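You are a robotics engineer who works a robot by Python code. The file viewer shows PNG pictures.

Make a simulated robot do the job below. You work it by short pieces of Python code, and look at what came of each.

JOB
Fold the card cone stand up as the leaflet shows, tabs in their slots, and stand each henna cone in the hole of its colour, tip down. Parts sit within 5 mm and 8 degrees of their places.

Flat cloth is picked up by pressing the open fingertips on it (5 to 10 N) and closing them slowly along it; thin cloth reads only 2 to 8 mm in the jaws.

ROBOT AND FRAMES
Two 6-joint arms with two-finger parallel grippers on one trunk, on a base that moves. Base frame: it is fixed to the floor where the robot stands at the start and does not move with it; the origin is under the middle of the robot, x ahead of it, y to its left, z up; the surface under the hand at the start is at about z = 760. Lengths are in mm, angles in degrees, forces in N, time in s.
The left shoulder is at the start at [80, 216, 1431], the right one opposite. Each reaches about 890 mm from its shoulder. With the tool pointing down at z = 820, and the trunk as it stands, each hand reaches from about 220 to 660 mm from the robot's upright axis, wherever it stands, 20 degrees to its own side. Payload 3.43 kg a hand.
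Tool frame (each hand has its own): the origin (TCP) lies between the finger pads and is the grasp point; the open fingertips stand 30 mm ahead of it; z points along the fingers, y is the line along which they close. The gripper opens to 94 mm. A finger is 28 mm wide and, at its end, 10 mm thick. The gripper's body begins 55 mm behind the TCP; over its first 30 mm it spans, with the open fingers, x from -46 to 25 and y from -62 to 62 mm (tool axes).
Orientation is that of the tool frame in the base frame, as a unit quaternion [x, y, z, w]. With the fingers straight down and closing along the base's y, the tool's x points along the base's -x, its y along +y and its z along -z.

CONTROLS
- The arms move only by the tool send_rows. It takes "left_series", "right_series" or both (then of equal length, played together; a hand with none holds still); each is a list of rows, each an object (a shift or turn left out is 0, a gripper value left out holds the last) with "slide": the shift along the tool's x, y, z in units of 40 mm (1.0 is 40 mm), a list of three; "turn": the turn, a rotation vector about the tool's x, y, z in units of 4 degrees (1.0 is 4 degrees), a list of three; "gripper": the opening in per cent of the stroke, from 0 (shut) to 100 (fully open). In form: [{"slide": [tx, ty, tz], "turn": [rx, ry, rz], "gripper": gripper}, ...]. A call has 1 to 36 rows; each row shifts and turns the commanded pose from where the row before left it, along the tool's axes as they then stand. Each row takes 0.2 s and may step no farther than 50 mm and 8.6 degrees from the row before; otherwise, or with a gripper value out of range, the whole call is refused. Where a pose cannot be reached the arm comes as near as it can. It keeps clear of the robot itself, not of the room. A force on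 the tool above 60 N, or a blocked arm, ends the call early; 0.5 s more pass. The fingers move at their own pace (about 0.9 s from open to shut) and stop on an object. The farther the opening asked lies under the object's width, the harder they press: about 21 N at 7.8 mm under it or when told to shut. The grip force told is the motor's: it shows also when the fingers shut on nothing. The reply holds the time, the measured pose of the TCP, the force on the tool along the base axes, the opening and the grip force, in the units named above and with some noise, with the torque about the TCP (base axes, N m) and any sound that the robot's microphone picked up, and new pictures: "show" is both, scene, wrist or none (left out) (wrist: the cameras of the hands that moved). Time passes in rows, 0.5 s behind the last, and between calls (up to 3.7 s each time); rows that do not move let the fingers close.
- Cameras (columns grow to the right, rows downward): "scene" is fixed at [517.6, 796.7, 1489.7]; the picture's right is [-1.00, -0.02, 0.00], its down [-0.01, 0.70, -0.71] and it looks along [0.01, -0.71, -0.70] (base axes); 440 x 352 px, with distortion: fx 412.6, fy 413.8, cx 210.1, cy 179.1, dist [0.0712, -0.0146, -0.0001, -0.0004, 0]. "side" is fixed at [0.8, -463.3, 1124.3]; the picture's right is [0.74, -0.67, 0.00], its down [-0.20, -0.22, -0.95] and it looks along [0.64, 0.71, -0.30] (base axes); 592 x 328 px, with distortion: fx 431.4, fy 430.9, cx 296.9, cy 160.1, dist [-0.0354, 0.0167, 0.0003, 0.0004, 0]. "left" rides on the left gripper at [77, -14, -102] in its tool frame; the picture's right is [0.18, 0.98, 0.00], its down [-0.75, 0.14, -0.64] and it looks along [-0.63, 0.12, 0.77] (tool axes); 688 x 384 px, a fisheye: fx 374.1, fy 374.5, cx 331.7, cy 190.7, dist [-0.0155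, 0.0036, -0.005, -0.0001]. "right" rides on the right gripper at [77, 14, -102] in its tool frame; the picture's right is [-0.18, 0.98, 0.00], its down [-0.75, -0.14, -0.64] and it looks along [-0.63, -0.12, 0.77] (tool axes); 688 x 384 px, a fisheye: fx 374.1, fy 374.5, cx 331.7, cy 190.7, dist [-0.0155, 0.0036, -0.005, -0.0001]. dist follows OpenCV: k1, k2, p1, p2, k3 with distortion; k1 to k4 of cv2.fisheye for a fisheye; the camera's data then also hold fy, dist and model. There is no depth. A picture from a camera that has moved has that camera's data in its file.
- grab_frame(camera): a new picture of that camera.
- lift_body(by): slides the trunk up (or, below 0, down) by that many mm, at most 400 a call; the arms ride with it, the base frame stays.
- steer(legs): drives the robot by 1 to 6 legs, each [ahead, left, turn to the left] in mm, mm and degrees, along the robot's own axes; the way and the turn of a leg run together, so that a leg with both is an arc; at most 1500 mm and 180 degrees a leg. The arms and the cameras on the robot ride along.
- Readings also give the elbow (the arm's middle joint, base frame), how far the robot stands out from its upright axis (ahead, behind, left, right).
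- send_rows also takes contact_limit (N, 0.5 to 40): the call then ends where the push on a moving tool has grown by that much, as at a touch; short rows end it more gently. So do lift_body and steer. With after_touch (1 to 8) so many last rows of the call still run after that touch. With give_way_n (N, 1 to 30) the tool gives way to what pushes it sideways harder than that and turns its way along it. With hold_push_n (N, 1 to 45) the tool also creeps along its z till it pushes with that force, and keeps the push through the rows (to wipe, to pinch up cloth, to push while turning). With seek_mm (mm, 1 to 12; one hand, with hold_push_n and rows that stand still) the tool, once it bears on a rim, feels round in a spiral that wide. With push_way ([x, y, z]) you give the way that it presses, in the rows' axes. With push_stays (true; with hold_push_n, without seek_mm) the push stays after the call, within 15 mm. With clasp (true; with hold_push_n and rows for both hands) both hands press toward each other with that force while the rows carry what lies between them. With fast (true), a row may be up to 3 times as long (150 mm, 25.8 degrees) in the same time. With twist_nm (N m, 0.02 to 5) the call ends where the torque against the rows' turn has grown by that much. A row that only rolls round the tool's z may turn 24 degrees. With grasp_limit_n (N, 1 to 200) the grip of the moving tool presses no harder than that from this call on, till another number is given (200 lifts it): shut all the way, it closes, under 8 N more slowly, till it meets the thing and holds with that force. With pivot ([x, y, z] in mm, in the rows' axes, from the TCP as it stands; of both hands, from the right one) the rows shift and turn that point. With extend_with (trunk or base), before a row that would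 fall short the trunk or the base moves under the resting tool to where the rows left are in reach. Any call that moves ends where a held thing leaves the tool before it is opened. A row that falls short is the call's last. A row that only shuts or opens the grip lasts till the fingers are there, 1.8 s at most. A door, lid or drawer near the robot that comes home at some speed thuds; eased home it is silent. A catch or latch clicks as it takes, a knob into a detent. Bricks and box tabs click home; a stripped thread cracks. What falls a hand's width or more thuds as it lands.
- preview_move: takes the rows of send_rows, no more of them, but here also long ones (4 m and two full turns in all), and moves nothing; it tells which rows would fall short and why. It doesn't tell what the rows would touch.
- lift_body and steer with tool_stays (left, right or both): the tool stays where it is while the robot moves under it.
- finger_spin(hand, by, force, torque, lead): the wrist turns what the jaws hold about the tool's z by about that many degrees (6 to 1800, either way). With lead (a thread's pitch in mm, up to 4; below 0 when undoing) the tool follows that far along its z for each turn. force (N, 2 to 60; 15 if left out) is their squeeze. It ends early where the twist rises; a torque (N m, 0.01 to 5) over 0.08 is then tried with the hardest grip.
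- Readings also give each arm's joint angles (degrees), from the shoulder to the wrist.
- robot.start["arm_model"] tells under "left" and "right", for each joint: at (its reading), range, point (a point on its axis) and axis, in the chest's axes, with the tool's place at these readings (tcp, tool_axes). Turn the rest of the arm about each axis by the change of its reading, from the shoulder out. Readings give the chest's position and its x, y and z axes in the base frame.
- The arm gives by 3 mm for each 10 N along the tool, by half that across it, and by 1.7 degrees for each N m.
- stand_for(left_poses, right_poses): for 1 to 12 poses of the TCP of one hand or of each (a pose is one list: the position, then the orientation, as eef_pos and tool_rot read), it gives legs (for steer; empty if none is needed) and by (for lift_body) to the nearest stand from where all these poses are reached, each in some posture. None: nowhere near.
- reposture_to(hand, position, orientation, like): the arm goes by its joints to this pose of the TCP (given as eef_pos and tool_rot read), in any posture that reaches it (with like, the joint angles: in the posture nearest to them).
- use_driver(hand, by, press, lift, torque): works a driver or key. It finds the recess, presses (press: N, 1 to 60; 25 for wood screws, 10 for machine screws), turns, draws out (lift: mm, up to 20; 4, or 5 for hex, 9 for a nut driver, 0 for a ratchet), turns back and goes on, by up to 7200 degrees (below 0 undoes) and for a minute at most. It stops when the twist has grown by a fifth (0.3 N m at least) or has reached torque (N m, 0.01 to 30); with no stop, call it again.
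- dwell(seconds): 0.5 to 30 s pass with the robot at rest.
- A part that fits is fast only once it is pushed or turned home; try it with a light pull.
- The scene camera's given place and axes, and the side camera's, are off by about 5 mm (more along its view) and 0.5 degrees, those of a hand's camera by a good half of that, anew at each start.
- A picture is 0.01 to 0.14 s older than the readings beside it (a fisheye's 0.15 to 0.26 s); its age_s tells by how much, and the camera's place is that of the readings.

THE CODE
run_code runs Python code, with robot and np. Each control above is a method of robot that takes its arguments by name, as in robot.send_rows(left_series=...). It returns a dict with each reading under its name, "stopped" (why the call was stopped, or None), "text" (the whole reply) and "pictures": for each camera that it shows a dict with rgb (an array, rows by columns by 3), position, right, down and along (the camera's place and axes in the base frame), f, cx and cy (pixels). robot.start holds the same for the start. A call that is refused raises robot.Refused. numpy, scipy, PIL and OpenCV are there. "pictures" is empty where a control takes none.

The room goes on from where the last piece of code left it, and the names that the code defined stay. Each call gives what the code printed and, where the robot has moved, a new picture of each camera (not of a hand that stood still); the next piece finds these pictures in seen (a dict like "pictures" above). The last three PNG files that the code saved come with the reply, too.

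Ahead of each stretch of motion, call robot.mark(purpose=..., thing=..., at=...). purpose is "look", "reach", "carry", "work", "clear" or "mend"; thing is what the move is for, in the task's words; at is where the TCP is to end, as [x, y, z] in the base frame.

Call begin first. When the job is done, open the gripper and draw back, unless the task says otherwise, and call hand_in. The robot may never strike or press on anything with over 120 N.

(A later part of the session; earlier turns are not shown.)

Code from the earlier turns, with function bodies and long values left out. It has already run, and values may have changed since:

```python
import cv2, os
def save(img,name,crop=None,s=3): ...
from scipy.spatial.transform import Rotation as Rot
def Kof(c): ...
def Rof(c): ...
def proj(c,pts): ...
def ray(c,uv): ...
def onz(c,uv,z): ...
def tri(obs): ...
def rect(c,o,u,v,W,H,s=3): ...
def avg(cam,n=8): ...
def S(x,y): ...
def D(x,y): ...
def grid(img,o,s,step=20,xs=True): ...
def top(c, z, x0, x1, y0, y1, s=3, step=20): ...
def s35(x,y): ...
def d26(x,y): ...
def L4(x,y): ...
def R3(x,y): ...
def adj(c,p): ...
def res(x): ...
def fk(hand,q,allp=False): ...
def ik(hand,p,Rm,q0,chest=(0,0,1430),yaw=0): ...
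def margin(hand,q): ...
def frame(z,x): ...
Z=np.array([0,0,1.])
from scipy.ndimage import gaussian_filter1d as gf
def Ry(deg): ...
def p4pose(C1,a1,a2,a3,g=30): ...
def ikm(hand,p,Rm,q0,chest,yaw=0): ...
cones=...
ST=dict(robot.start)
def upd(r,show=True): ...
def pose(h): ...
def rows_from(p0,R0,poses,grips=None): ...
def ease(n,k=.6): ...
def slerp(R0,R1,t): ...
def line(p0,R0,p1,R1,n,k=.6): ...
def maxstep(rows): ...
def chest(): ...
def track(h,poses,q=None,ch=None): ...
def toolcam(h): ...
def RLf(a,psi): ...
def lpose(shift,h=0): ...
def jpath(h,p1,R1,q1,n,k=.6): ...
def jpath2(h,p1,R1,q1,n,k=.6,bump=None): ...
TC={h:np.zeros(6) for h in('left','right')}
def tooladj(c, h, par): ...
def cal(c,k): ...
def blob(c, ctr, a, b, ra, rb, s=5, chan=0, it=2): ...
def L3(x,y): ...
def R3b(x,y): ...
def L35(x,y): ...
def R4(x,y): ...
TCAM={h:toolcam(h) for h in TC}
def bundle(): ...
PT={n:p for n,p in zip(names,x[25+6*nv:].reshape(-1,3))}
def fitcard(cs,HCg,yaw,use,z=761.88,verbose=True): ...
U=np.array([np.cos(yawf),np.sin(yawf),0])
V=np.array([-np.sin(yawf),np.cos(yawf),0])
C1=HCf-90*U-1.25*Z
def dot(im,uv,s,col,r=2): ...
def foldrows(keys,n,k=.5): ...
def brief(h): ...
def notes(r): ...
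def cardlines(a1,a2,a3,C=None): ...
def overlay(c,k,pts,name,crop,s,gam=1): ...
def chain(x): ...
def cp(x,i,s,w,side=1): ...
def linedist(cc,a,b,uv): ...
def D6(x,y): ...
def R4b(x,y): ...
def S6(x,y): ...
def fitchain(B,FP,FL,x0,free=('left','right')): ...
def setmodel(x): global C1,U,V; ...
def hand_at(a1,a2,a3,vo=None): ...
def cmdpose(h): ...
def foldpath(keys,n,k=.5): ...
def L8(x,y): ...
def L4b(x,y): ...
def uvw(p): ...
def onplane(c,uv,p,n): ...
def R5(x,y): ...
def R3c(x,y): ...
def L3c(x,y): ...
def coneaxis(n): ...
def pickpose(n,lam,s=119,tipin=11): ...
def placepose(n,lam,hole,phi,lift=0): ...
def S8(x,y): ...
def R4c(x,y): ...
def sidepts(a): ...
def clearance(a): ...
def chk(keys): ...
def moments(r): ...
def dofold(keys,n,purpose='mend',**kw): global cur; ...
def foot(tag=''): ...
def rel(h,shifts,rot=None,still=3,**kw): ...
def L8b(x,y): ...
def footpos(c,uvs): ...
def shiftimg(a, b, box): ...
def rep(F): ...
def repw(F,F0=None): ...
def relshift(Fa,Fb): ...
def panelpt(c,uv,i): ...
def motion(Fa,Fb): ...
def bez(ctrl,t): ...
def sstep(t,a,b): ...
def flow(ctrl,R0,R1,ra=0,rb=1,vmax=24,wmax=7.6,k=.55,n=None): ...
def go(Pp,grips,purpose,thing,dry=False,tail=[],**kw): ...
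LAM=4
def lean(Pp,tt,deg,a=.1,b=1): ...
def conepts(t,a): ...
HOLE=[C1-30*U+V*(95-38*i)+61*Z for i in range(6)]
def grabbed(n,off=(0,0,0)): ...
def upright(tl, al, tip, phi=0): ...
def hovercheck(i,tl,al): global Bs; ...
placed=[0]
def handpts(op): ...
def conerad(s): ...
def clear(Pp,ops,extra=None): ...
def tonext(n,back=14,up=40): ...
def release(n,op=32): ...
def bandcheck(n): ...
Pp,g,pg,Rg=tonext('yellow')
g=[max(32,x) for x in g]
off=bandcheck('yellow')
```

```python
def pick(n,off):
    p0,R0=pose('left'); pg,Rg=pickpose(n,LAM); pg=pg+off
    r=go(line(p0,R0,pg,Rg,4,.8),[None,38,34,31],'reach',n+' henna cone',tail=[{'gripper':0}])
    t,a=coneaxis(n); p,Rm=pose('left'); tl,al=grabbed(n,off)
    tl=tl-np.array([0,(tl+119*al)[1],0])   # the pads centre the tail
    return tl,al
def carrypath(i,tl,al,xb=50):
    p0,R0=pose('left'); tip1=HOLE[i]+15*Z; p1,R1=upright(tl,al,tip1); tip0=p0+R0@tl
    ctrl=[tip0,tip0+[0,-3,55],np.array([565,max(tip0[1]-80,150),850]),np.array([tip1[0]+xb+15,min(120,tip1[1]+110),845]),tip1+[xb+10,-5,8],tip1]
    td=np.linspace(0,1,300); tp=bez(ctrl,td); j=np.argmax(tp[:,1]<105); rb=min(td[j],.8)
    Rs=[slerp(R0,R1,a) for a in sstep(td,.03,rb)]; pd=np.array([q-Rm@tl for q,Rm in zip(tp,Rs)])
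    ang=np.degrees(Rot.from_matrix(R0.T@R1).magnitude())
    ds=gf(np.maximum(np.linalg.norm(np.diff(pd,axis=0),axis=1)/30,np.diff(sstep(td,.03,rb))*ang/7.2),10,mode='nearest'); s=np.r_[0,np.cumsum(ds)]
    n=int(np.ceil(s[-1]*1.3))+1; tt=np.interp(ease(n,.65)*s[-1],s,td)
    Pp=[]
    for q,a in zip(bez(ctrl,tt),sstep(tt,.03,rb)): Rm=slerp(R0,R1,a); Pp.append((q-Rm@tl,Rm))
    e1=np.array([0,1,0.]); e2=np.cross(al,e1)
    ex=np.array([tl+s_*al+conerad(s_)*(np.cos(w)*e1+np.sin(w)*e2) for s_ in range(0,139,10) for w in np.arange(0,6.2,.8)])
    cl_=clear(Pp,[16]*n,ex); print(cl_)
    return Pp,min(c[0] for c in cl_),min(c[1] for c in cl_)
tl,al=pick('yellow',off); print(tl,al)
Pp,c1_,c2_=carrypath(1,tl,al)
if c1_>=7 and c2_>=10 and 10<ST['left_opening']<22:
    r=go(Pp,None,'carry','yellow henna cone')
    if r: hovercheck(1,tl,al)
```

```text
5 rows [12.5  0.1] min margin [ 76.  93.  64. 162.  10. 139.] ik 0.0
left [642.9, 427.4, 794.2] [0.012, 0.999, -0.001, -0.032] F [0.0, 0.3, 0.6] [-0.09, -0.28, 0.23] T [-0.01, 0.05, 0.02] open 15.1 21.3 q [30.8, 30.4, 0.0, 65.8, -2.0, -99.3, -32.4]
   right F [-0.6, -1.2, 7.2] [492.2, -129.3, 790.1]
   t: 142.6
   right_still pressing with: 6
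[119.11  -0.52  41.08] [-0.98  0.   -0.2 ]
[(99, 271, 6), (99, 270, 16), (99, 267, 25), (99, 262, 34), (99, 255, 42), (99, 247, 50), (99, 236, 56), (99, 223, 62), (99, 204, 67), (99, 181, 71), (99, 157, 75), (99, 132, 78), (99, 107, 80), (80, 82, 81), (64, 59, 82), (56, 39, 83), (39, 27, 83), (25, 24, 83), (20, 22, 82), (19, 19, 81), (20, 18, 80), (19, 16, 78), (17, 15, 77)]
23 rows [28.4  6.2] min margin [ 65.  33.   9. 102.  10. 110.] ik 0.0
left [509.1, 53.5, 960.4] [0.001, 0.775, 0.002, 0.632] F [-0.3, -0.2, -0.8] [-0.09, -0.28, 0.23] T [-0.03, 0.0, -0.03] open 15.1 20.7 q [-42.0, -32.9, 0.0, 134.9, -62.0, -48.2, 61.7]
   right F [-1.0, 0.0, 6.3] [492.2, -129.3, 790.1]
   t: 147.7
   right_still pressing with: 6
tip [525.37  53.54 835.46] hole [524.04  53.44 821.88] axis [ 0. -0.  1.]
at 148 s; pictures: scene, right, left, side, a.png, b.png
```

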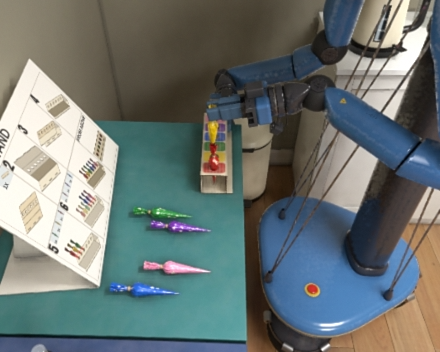

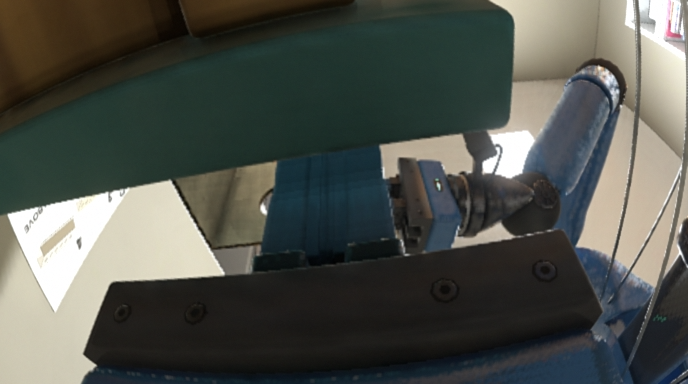

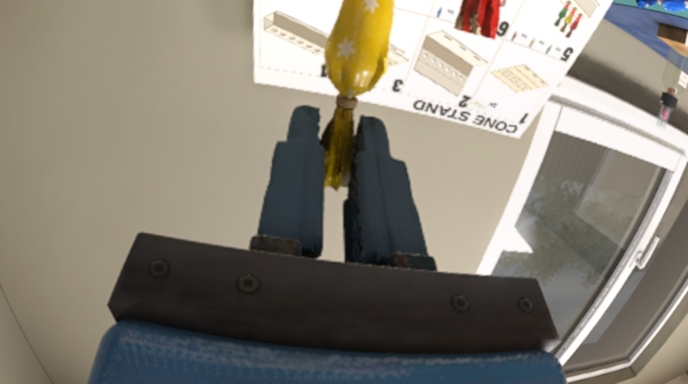

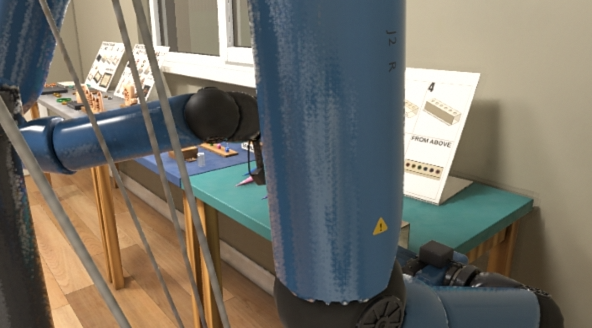

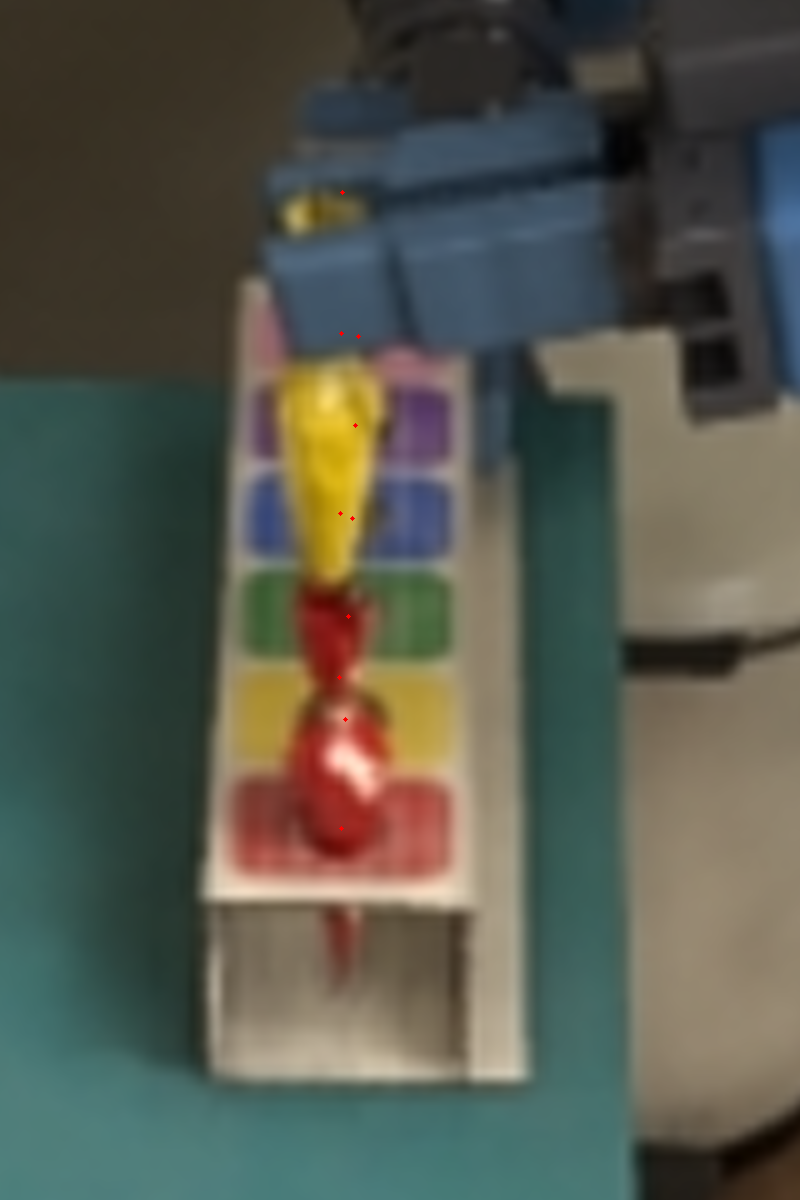

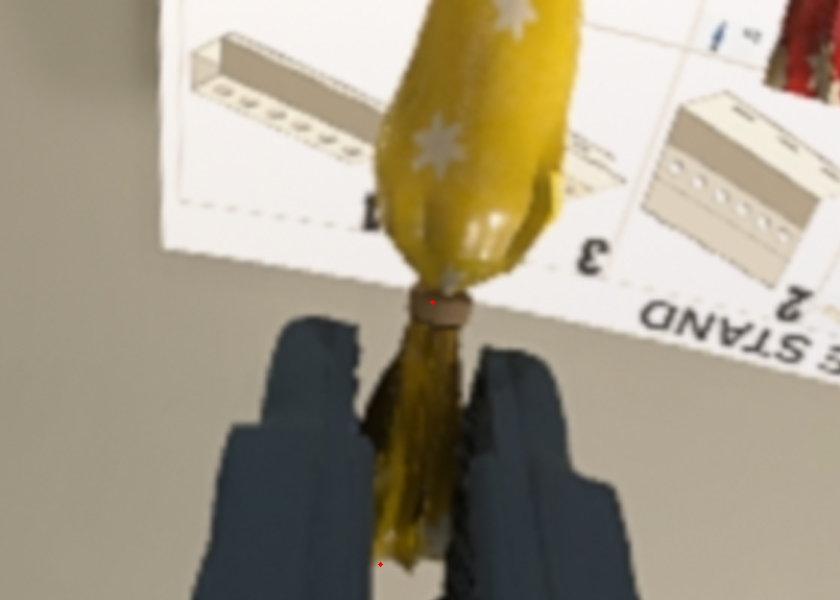

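```python
tcl=tooladj(TCAM['left'],'left',TC['left'])
def lat(tl,al,uvs):
    # lateral place of the cone's axis in the tool frame, from pixels on its middle line (3x crop at 200,0)
    S_=[];Y_=[]
    nrm=np.cross(al,[0,1,0])
    for x,y in uvs:
        p=onplane(tcl,((x+.5)/3-.5+200,(y+.5)/3-.5),tl,nrm); S_.append((p-tl)@al);Y_.append(p[1])
    S_.append(122);Y_.append(0.)
    k=np.polyfit(S_,Y_,1); print(np.round(S_),np.round(Y_,1),'tip y %.1f slope deg %.1f'%(k[1],np.degrees(k[0])))
    tl2=tl.copy();tl2[1]=k[1]; al2=al.copy();al2[1]=k[0]; return tl2,al2/np.linalg.norm(al2)
lat(np.array([116.34,1.12,41.58]),al,[(426,332),(448,200),(488,5)])
tl2,al2=lat(tl,al,[(441,306),(470,170),(505,5)])
def S10(x,y): return ((x+.5)/10-.5+180,(y+.5)/10-.5+85)
def scenex(uvs,y):
    cs=cal(Bs['scene'],'scene'); return [onplane(cs,S10(*uv),np.array([0,y,0]),np.array([0,1.,0])).round(1) for uv in uvs]
print(scenex([(323,215),(331,410),(330,570)],53.5)); print('red',scenex([(333,600),(340,770),(341,985)],90.8),'holes',onz(cal(Bs['scene'],'scene'),[S10(345,718)],821.9))
```

```text
[100.  83.  58. 122.] [-1.  -1.6 -1.6  0. ] tip y -3.3 slope deg 1.4
[ 99.  81.  60. 122.] [0.1 0.2 0.3 0. ] tip y 0.6 slope deg -0.3
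[array([529.6,  53.5, 967.5]), array([527.7,  53.5, 915.1]), array([527.7,  53.5, 868.5])]
red [array([526.6,  90.8, 891.2]), array([524.8,  90.8, 839.8]), array([524.2,  90.8, 768.7])] holes [[523.96  52.97 821.9 ]]
at 148 s; pictures: none, as the robot has not moved
```

```python
def insert(n,i,tl,al,d):
    p0,R0=pose('left'); depth=(p0+R0@tl)[2]-759.0; d=np.array(d,float)
    Pp=[(p0+d*min(1,t*5)-Z*depth*t,R0) for t in np.r_[np.linspace(0,.9,15)[1:],.935,.96,.98,1]]
    r=go(Pp,None,'carry',n+' henna cone',contact_limit=2.2)
    pl,Rl=pose('left'); tip=pl+Rl@tl; print('tip',tip,'hole',HOLE[i]); return tip
tip=insert('yellow',1,tl2,al2,[-3.5,-.3,0])
Bs['scene']=avg('scene',4); save(Bs['scene'],'a.png',(180,85,260,205),8)
```

```text
18 rows [5. 0.] min margin [64. 32. 13. 89. 67. 92.] ik 0.0
left [505.7, 52.9, 889.0] [0.001, 0.776, 0.002, 0.631] F [0.6, -1.4, 0.4] [-0.09, -0.28, 0.23] T [-0.03, -0.03, 0.0] open 15.1 21.0 q [-43.1, -33.3, 0.0, 122.2, -74.3, -44.3, 79.1]
   right F [-1.0, 0.5, 7.8] [492.3, -129.3, 790.1]
   t: 151.6
   right_still pressing with: 6
   stopped in row 17 (left hand): the force on the tool changed by as much as was asked; the commanded pose now lies on the row's line, as far along as the tool got
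tip [521.62  54.02 764.02] hole [524.04  53.44 821.88]
at 152 s; pictures: scene, right, left, side, a.png
```

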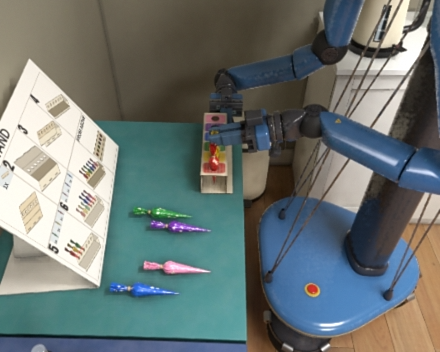

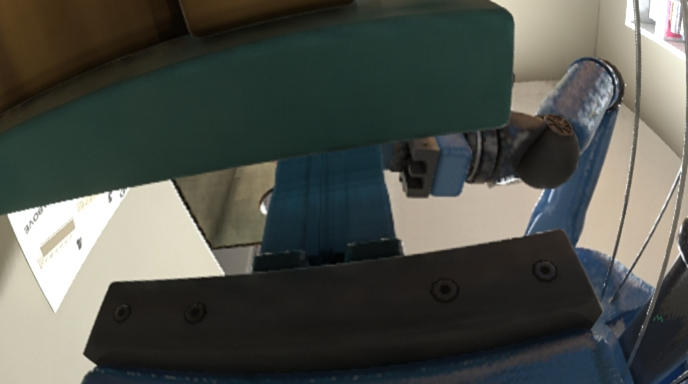

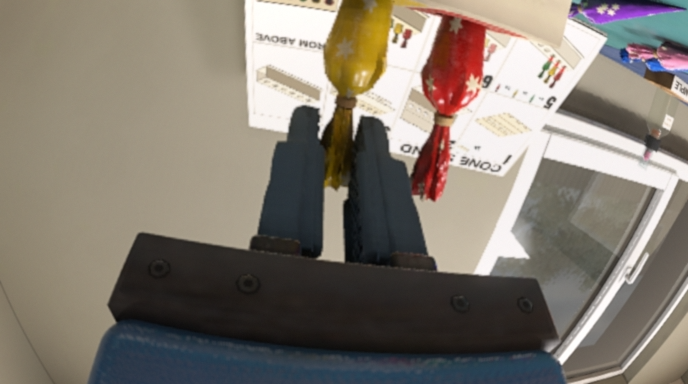

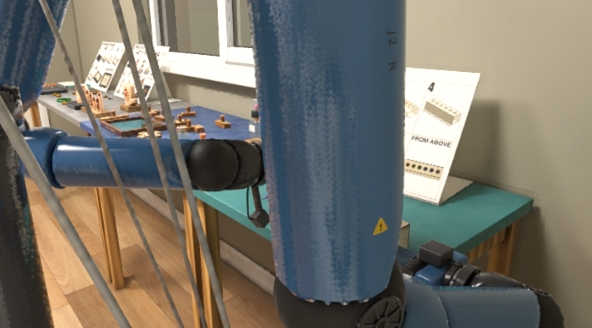

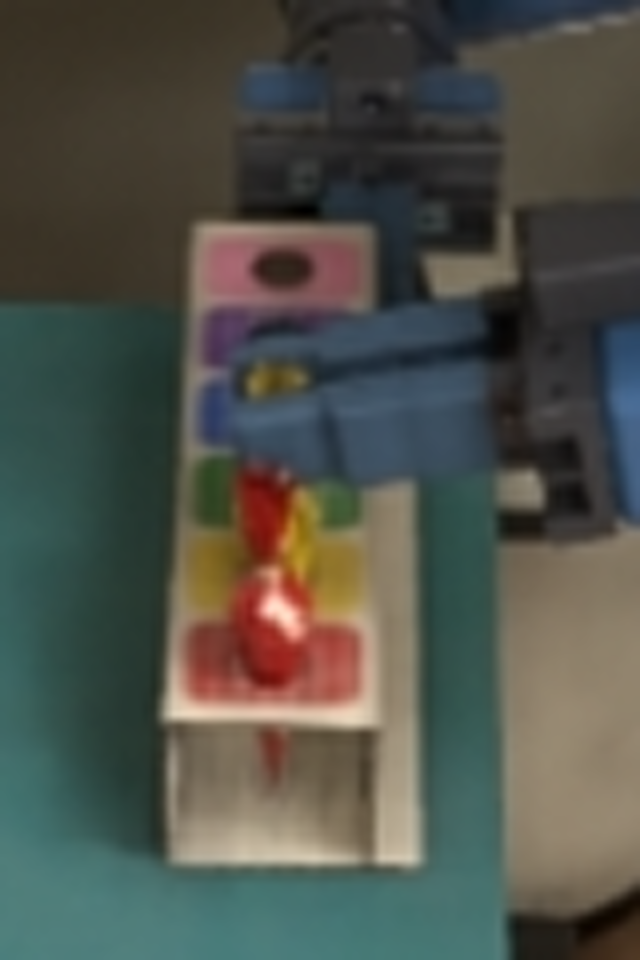

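```python
def tonext(n,back=10,up=40,ra=.1):
    p0,R0=pose('left'); pg,Rg=pickpose(n,LAM); pg=pg+[-1,1,0]; p1=pg-Rg[:,2]*36
    d=-R0[:,2]*back+Z*up
    Pa=[(p0+d*s,R0) for s in(.15,.45,.85)]
    a=Pa[-1][0]
    Pb,tt=flow([a,a+[3,10,40],np.array([a[0]+85,(a[1]+p1[1])/2,a[2]+30]),p1+[-15,-15,50],p1],R0,Rg,ra,.97,vmax=36,k=.4)
    Pp=Pa+Pb; g=[32,32,32]+list(32+10*sstep(tt,.5,.9))
    c=clear(Pp,g); print(c); return Pp,g,min(x[0] for x in c[3:])
placed=[0,1]
release('yellow')
Pp,g,cm=tonext('green')
r=go(Pp,g,'reach','green henna cone',dry=cm<8)
if r: off=bandcheck('green'); save(avg('scene',4),'b.png',(180,85,260,205),8)
```

```text
t: 152.3
   left_mean force: [-0.1, -0.19, 0.07]
   right_mean force: [-0.09, 0.19, 6.37]
   right_still pressing with: 6
[(5, 53, 115), (4, 66, 128), (6, 83, 145), (18, 96, 158), (22, 100, 162), (26, 99, 160), (30, 95, 157), (33, 91, 150), (40, 87, 143), (49, 85, 133), (47, 84, 123), (45, 87, 111), (49, 92, 99), (57, 100, 86), (70, 109, 73), (83, 119, 57), (91, 115, 41)]
17 rows [23.1  7.5] min margin [62. 31.  8. 91.  4. 94.] ik 0.0
left [690.2, 190.4, 833.7] [0.006, 0.999, 0.0, -0.037] F [0.6, -0.7, 0.8] [-0.1, -0.19, 0.07] T [0.03, 0.03, 0.02] open 39.6 0.0 q [4.0, 26.6, 0.0, 79.0, -0.5, -109.8, -4.9]
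   right F [-1.8, 0.3, 6.3] [492.3, -129.3, 790.1]
   t: 156.5
   right_still pressing with: 6
green band [333.69  72.83] 121 offset [0.45 0.17 0.47]
at 156 s; pictures: scene, right, left, side, a.png, b.png
```

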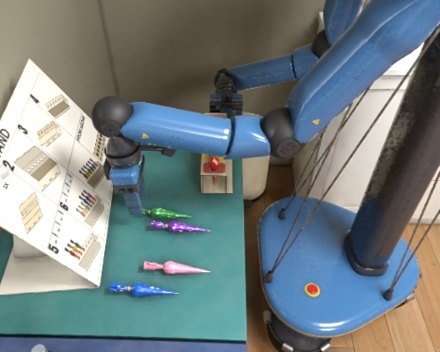

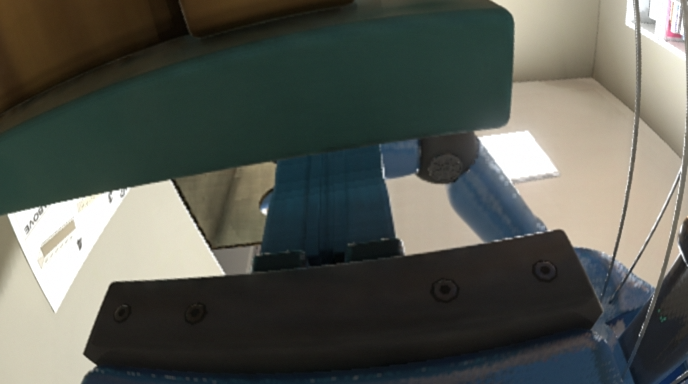

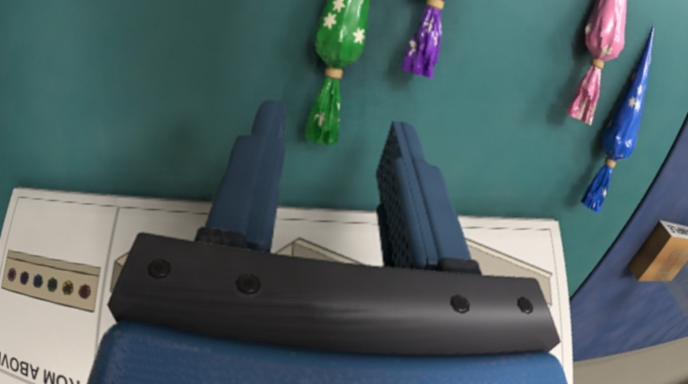

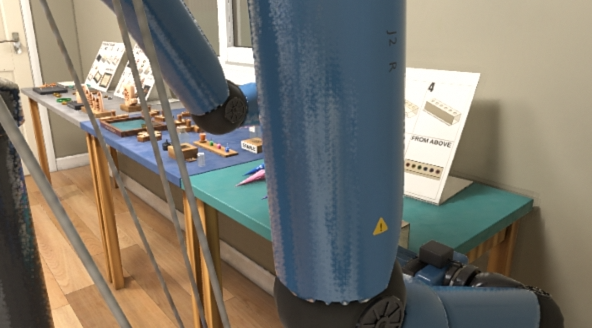

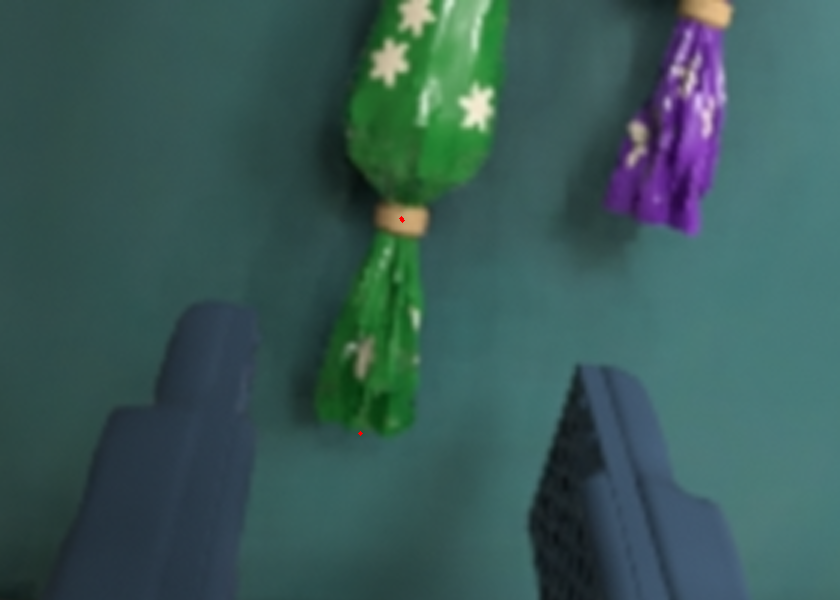

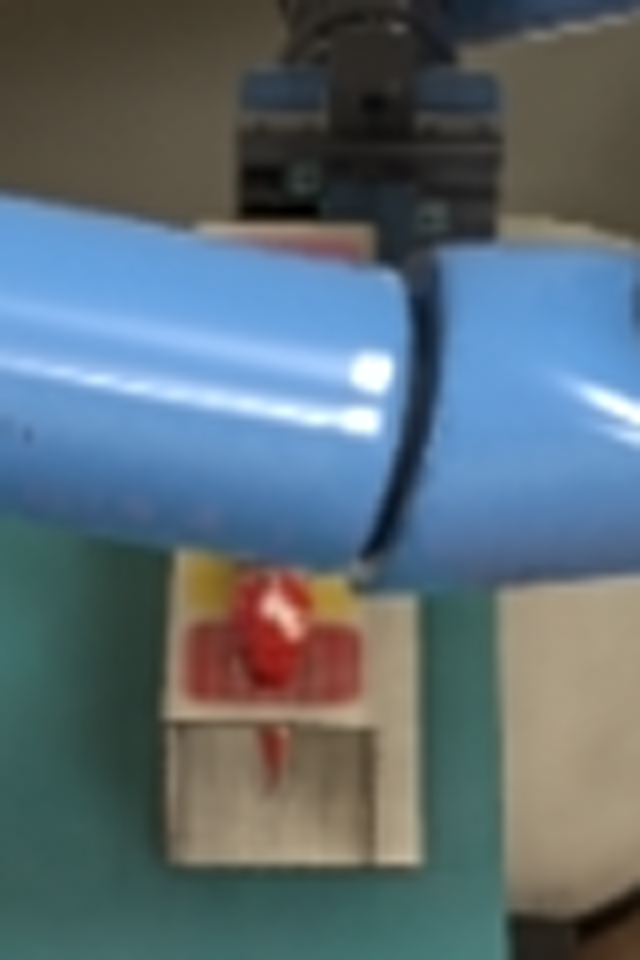

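```python
def fetch(n,i,off):
    global tl,al
    tl,al=pick(n,off); print(tl,al)
    tl=tl+np.array([0,0,2.])   # seen so far: the cone hangs about 2 mm farther out than the readings say
    Pp,c1_,c2_=carrypath(i,tl,al)
    if c1_>=7 and c2_>=10 and 10<ST['left_opening']<22:
        r=go(Pp,None,'carry',n+' henna cone')
        if r: hovercheck(i,tl,al)
def hovercheck(i,tl,al):
    global Bs
    pl,Rl=pose('left'); tip=pl+Rl@tl; print('tip',tip,'hole',HOLE[i],'axis',Rl@al)
    Bs={k:avg(k,5) for k in('scene','left')}
    pts=np.array([HOLE[i]+Z*s for s in np.arange(0,160,20)])
    overlay(Bs['scene'],'scene',pts,'a.png',(180,65,260,185),10); overlay(Bs['left'],'left',conepts(tip,Rl@al),'b.png',(200,0,480,200),3)
fetch('green',2,off*[1,1,0])
```

```text
5 rows [12.4  0.1] min margin [103.  92.  69. 164.   6. 167.] ik 0.0
left [693.3, 188.4, 792.9] [0.01, 0.999, 0.001, -0.034] F [0.4, -1.3, 0.2] [-0.1, -0.19, 0.07] T [-0.01, -0.02, -0.01] open 15.4 20.7 q [3.7, 26.0, 0.0, 72.6, -0.5, -102.6, -4.9]
   right F [-1.1, -0.5, 5.9] [492.3, -129.3, 790.1]
   t: 158.7
   right_still pressing with: 6
[119.61  -0.35  41.16] [-0.98  0.   -0.21]
[(91, 74, 3), (85, 73, 13), (78, 71, 21), (70, 68, 28), (63, 65, 35), (57, 62, 42), (52, 58, 48), (47, 53, 54), (44, 48, 59), (42, 43, 64), (41, 38, 68), (41, 33, 72), (44, 28, 75), (44, 26, 78), (36, 27, 81), (30, 28, 83), (29, 26, 83), (21, 23, 82), (19, 19, 81), (19, 18, 80), (18, 16, 78), (17, 15, 77)]
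22 rows [23.   6.8] min margin [ 55.  37.  10.  99.  10. 108.] ik 0.0
left [502.6, 14.8, 964.1] [0.003, 0.776, 0.002, 0.63] F [0.6, -0.4, -0.1] [-0.1, -0.19, 0.07] T [0.02, 0.01, -0.01] open 15.4 20.6 q [-52.6, -28.8, 0.0, 133.5, -65.7, -58.4, 63.9]
   right F [-1.0, 0.2, 6.2] [492.3, -129.3, 790.1]
   t: 163.6
   right_still pressing with: 6
tip [520.26  15.28 838.18] hole [523.56  15.44 821.88] axis [-0. -0.  1.]
at 164 s; pictures: scene, left, side, a.png, b.png
```

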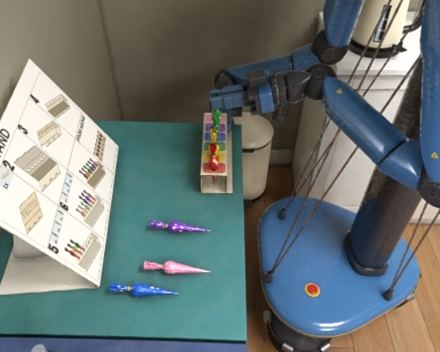

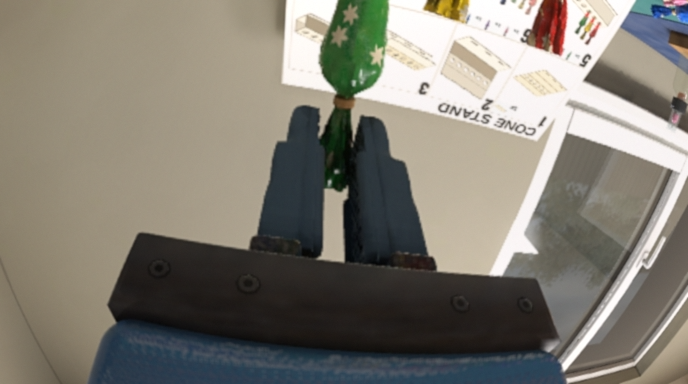

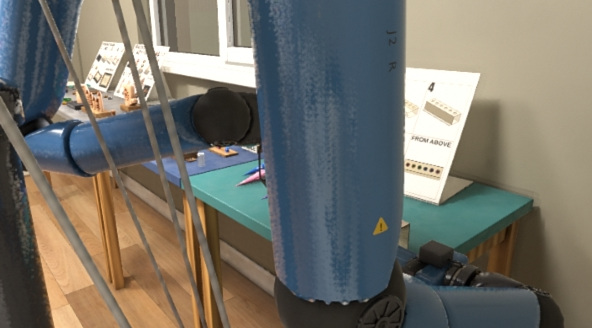

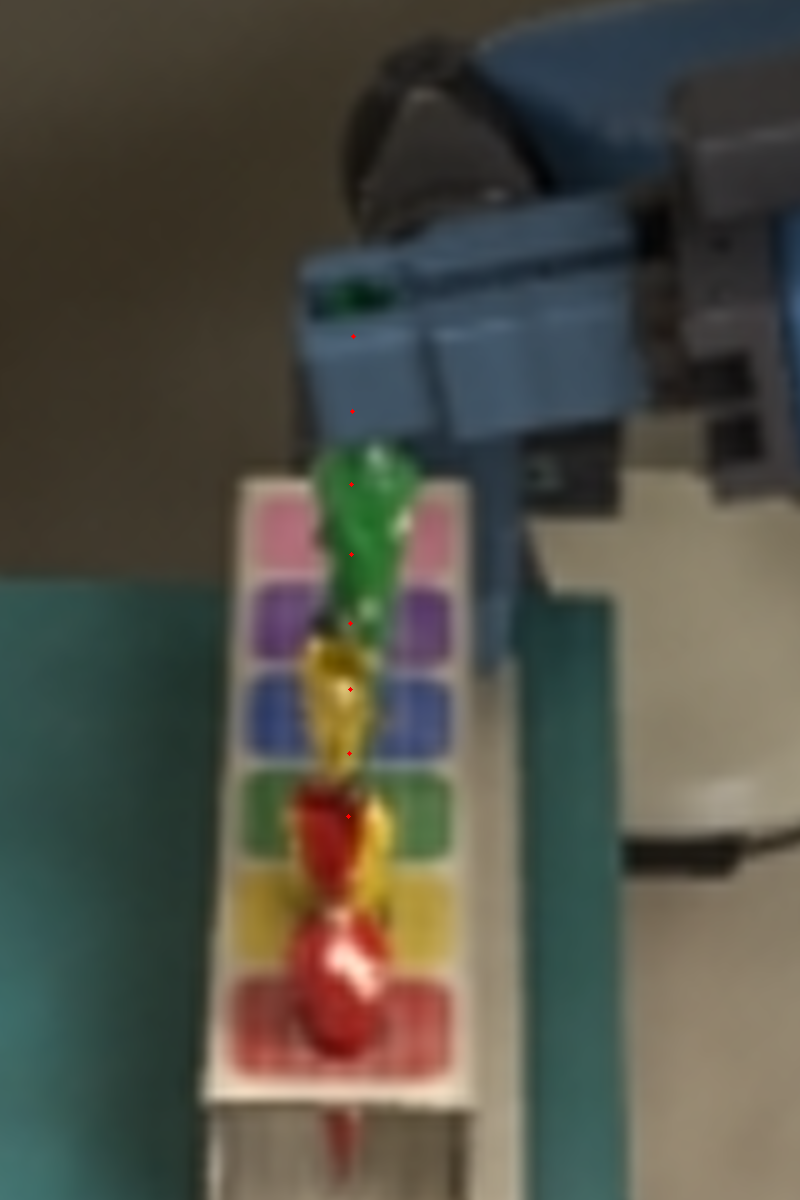

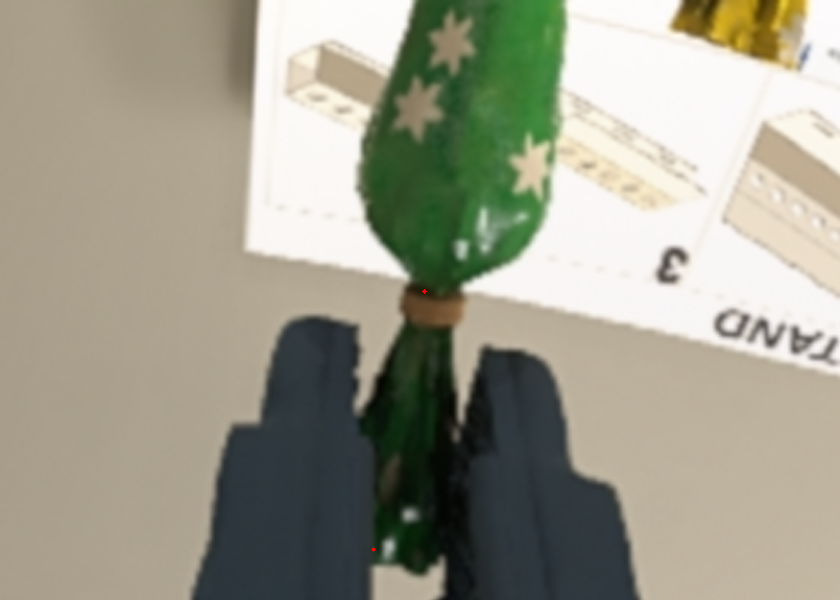

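```python
tl2,al2=lat(tl,al,[(434,306),(457,170),(490,5)])
pl,Rl=pose('left'); q=pl+Rl@(tl2+50*al2); print(q); dy=HOLE[2][1]-q[1]-.5
tip=insert('green',2,tl2,al2,[3.1,dy,0])
save(avg('scene',4),'a.png',(180,85,260,205),8)
```

```text
[100.  83.  62. 122.] [-0.6 -1.2 -1.3  0. ] tip y -2.8 slope deg 1.3
[520.2   13.6  888.15]
18 rows [5.2 0. ] min margin [55. 37. 14. 89. 57. 92.] ik 0.0
left [507.4, 17.3, 889.0] [0.003, 0.777, 0.001, 0.63] F [0.4, 0.9, 1.0] [-0.1, -0.19, 0.07] T [-0.01, -0.01, 0.01] open 15.4 21.0 q [-51.2, -28.7, 0.0, 120.0, -73.9, -52.4, 78.6]
   right F [-1.5, 0.2, 6.1] [492.4, -129.3, 790.1]
   t: 167.6
   right_still pressing with: 6
   stopped in row 17 (left hand): the force on the tool changed by as much as was asked; the commanded pose now lies on the row's line, as far along as the tool got
tip [524.89  15.12 763.04] hole [523.56  15.44 821.88]
at 168 s; pictures: scene, right, left, side, a.png
```

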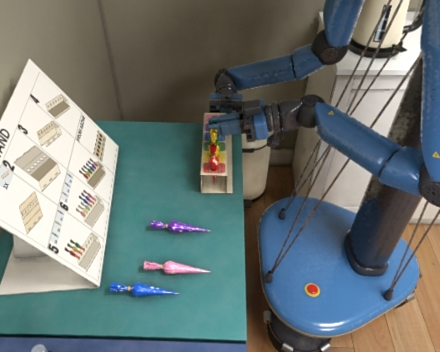

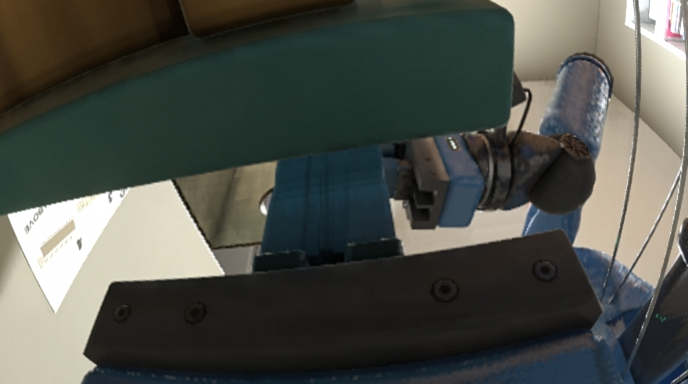

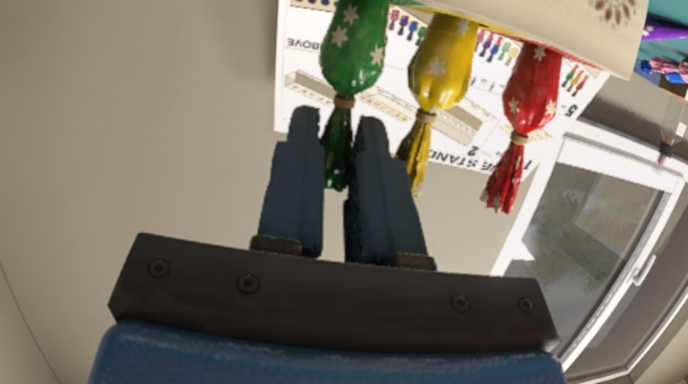

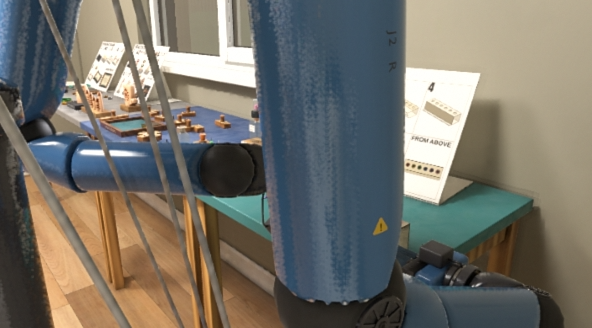

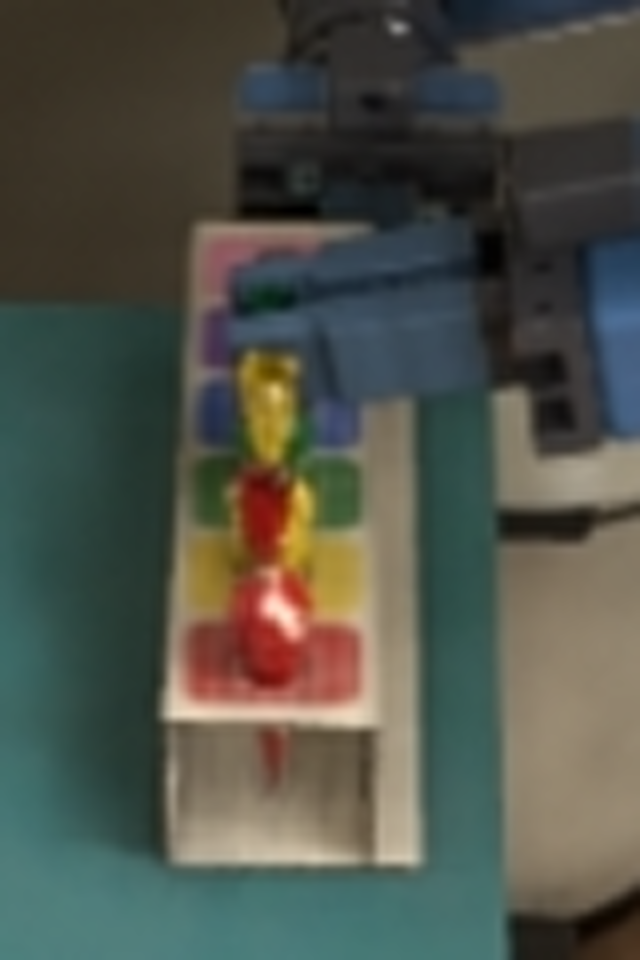

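```python
c=avg('left',4); cl=cal(c,'left'); overlay(c,'left',np.array([HOLE[i]+Z*s for i in range(3) for s in np.arange(0,80,10)]),'c.png',(290,0,600,230),4)
for nm,uvs in(('yellow',[(426,116),(437,82),(455,20)]),('red',[(519,138),(531,103),(541,50)])):
    print(nm,[onplane(cl,uv,HOLE[0],U).round(1) for uv in uvs])
placed=[0,1,2]
release('green',30)
Pp,g,cm=tonext('blue'); g[:3]=[30]*3
r=go(Pp,g,'reach','blue henna cone',dry=cm<8)
if r: off=bandcheck('blue')
```

```text
yellow [array([524. ,  49.1, 864. ]), array([524. ,  49.9, 849.9]), array([524. ,  51. , 824.9])]
red [array([524.5,  94. , 864.3]), array([524.5,  94.2, 848. ]), array([524.5,  91.5, 825. ])]
   t: 168.3
   left_mean force: [-0.39, -0.1, 0.29]
   right_mean force: [-0.66, -0.02, 6.25]
   right_still pressing with: 6
[(3, 53, 115), (5, 66, 128), (5, 83, 145), (17, 95, 157), (22, 97, 161), (26, 100, 162), (29, 98, 159), (33, 95, 155), (46, 92, 149), (62, 98, 142), (82, 112, 134), (99, 132, 125), (99, 155, 115), (99, 179, 105), (99, 201, 94), (99, 220, 82), (99, 238, 70), (99, 252, 56), (99, 259, 41)]
19 rows [34.   6.5] min margin [54. 35.  7. 91.  8. 95.] ik 0.0
left [703.4, 381.7, 834.4] [0.007, 0.999, 0.002, -0.034] F [0.3, 0.5, 0.0] [-0.39, -0.1, 0.29] T [-0.01, 0.02, 0.03] open 39.3 0.2 q [23.6, 37.1, 0.0, 61.2, -1.9, -101.8, -24.8]
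   right F [0.4, 0.3, 5.6] [492.4, -129.4, 790.0]
   t: 172.6
   right_still pressing with: 6
blue band [335.22  78.45] 121 offset [ 0.25  1.54 -0.08]
at 173 s; pictures: scene, right, left, side, c.png, a.png
```

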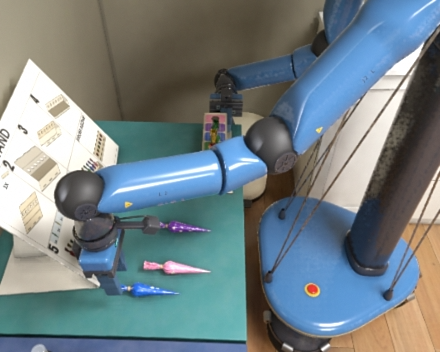

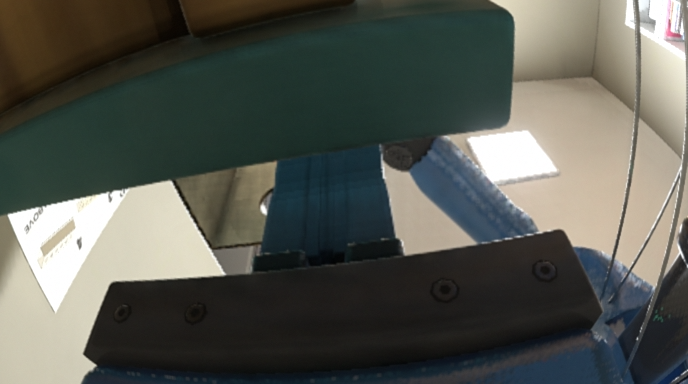

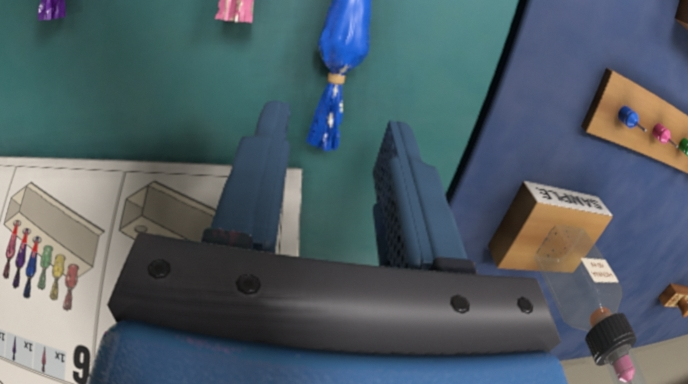

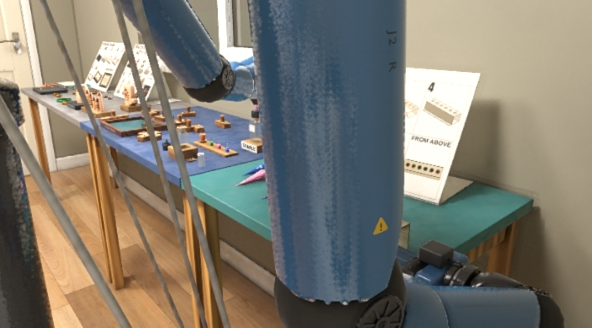

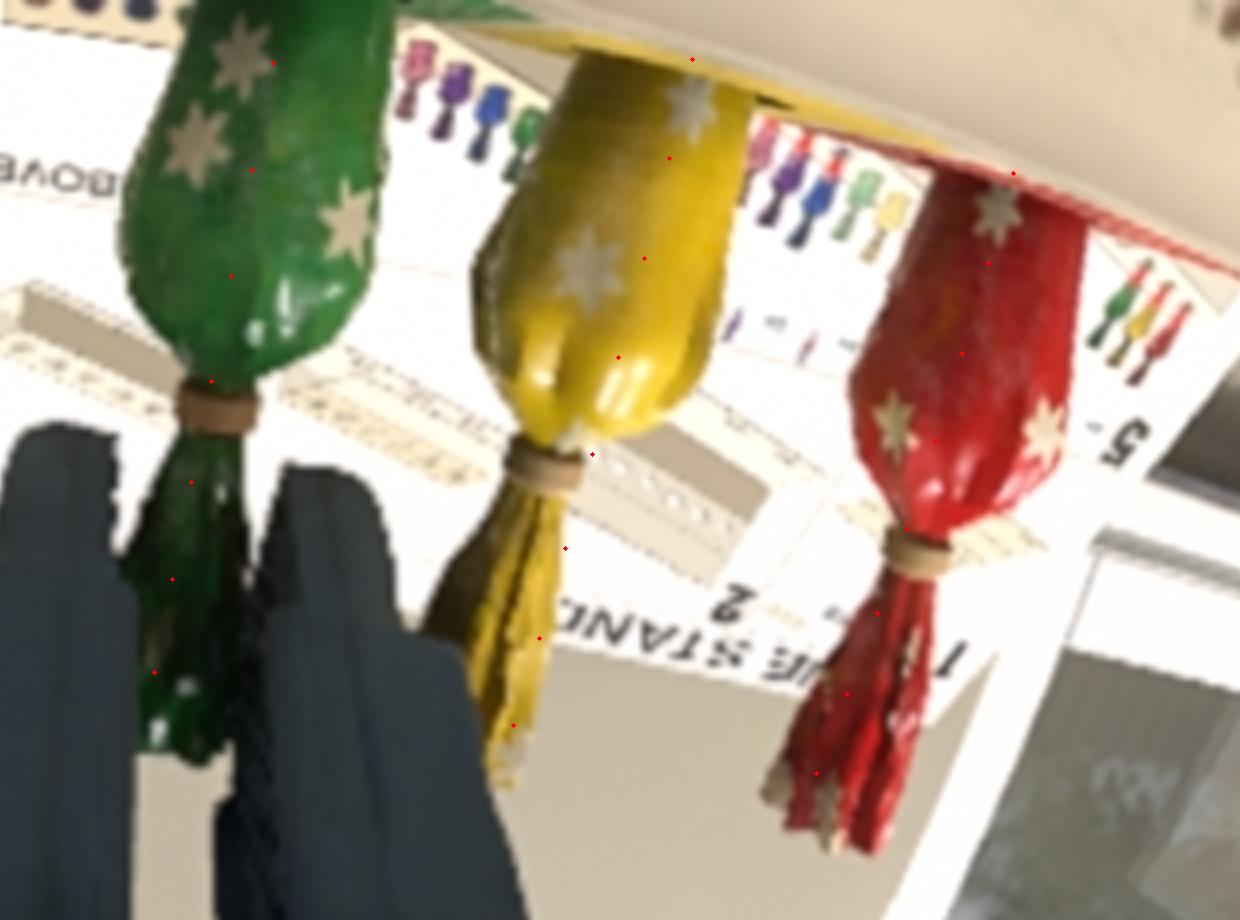

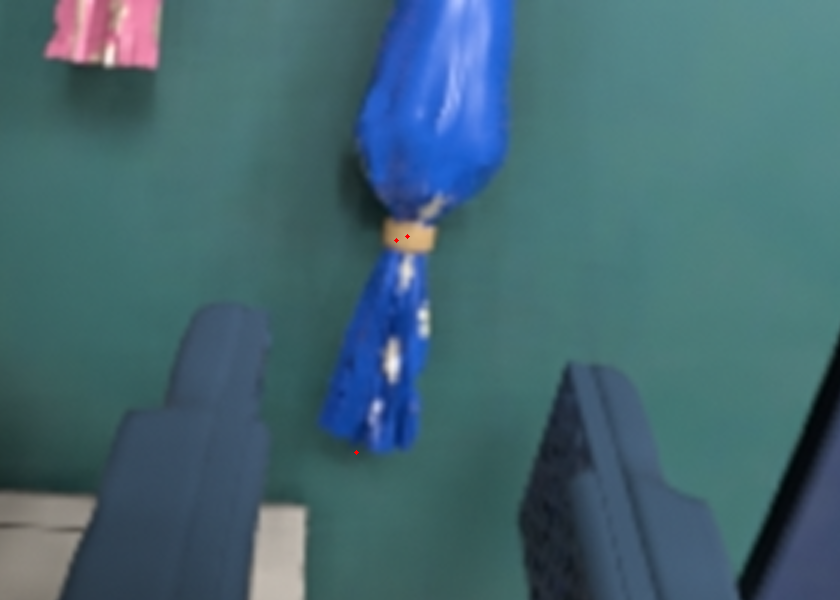

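```python
def fetch(n,i,off):
    global tl,al
    tl,al=pick(n,off+[-1.5,0,0]); tl=tl+pose('left')[1].T@np.array([1.5,0,0]); print(tl,al)
    Pp,c1_,c2_=carrypath(i,tl,al)
    if c1_>=7 and c2_>=10 and 10<ST['left_opening']<22:
        r=go(Pp,None,'carry',n+' henna cone')
        if r: hovercheck(i,tl,al)
fetch('blue',3,off*[1,1,0])
```

```text
5 rows [12.4  0.1] min margin [ 83.  86.  51. 162.  15. 147.] ik 0.0
left [703.3, 382.8, 797.9] [0.008, 0.999, -0.002, -0.034] F [-0.6, 0.2, -0.5] [-0.39, -0.1, 0.29] T [0.02, 0.03, 0.0] open 14.7 21.3 q [23.7, 37.6, 0.0, 53.4, -1.3, -94.7, -24.7]
   right F [-2.2, -0.3, 5.8] [492.4, -129.4, 790.0]
   t: 174.4
   right_still pressing with: 6
[114.79   0.3   45.95] [-0.98 -0.   -0.21]
[(99, 250, 6), (99, 250, 15), (99, 247, 23), (99, 242, 31), (99, 235, 38), (99, 226, 45), (99, 216, 52), (99, 201, 58), (99, 182, 63), (99, 162, 67), (99, 139, 71), (99, 116, 75), (84, 91, 77), (68, 67, 79), (57, 45, 81), (44, 30, 82), (31, 28, 83), (32, 27, 83), (26, 26, 83), (25, 23, 83), (17, 21, 82), (16, 19, 81), (18, 18, 80), (18, 16, 78), (17, 15, 77)]
25 rows [29.   6.7] min margin [ 48.  36.  10.  97.  13. 107.] ik 0.0
left [500.0, -23.0, 958.5] [0.001, 0.779, 0.001, 0.627] F [-0.2, 0.1, -0.5] [-0.39, -0.1, 0.29] T [-0.03, 0.04, 0.02] open 14.7 21.2 q [-59.5, -23.4, 0.0, 129.4, -67.9, -65.4, 65.6]
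   right F [-1.8, 0.2, 6.7] [492.4, -129.4, 790.0]
   t: 179.8
   right_still pressing with: 6
tip [520.35 -22.36 836.55] hole [523.09 -22.55 821.88] axis [-0.   -0.01  1.  ]
at 180 s; pictures: scene, left, side, a.png, b.png
```

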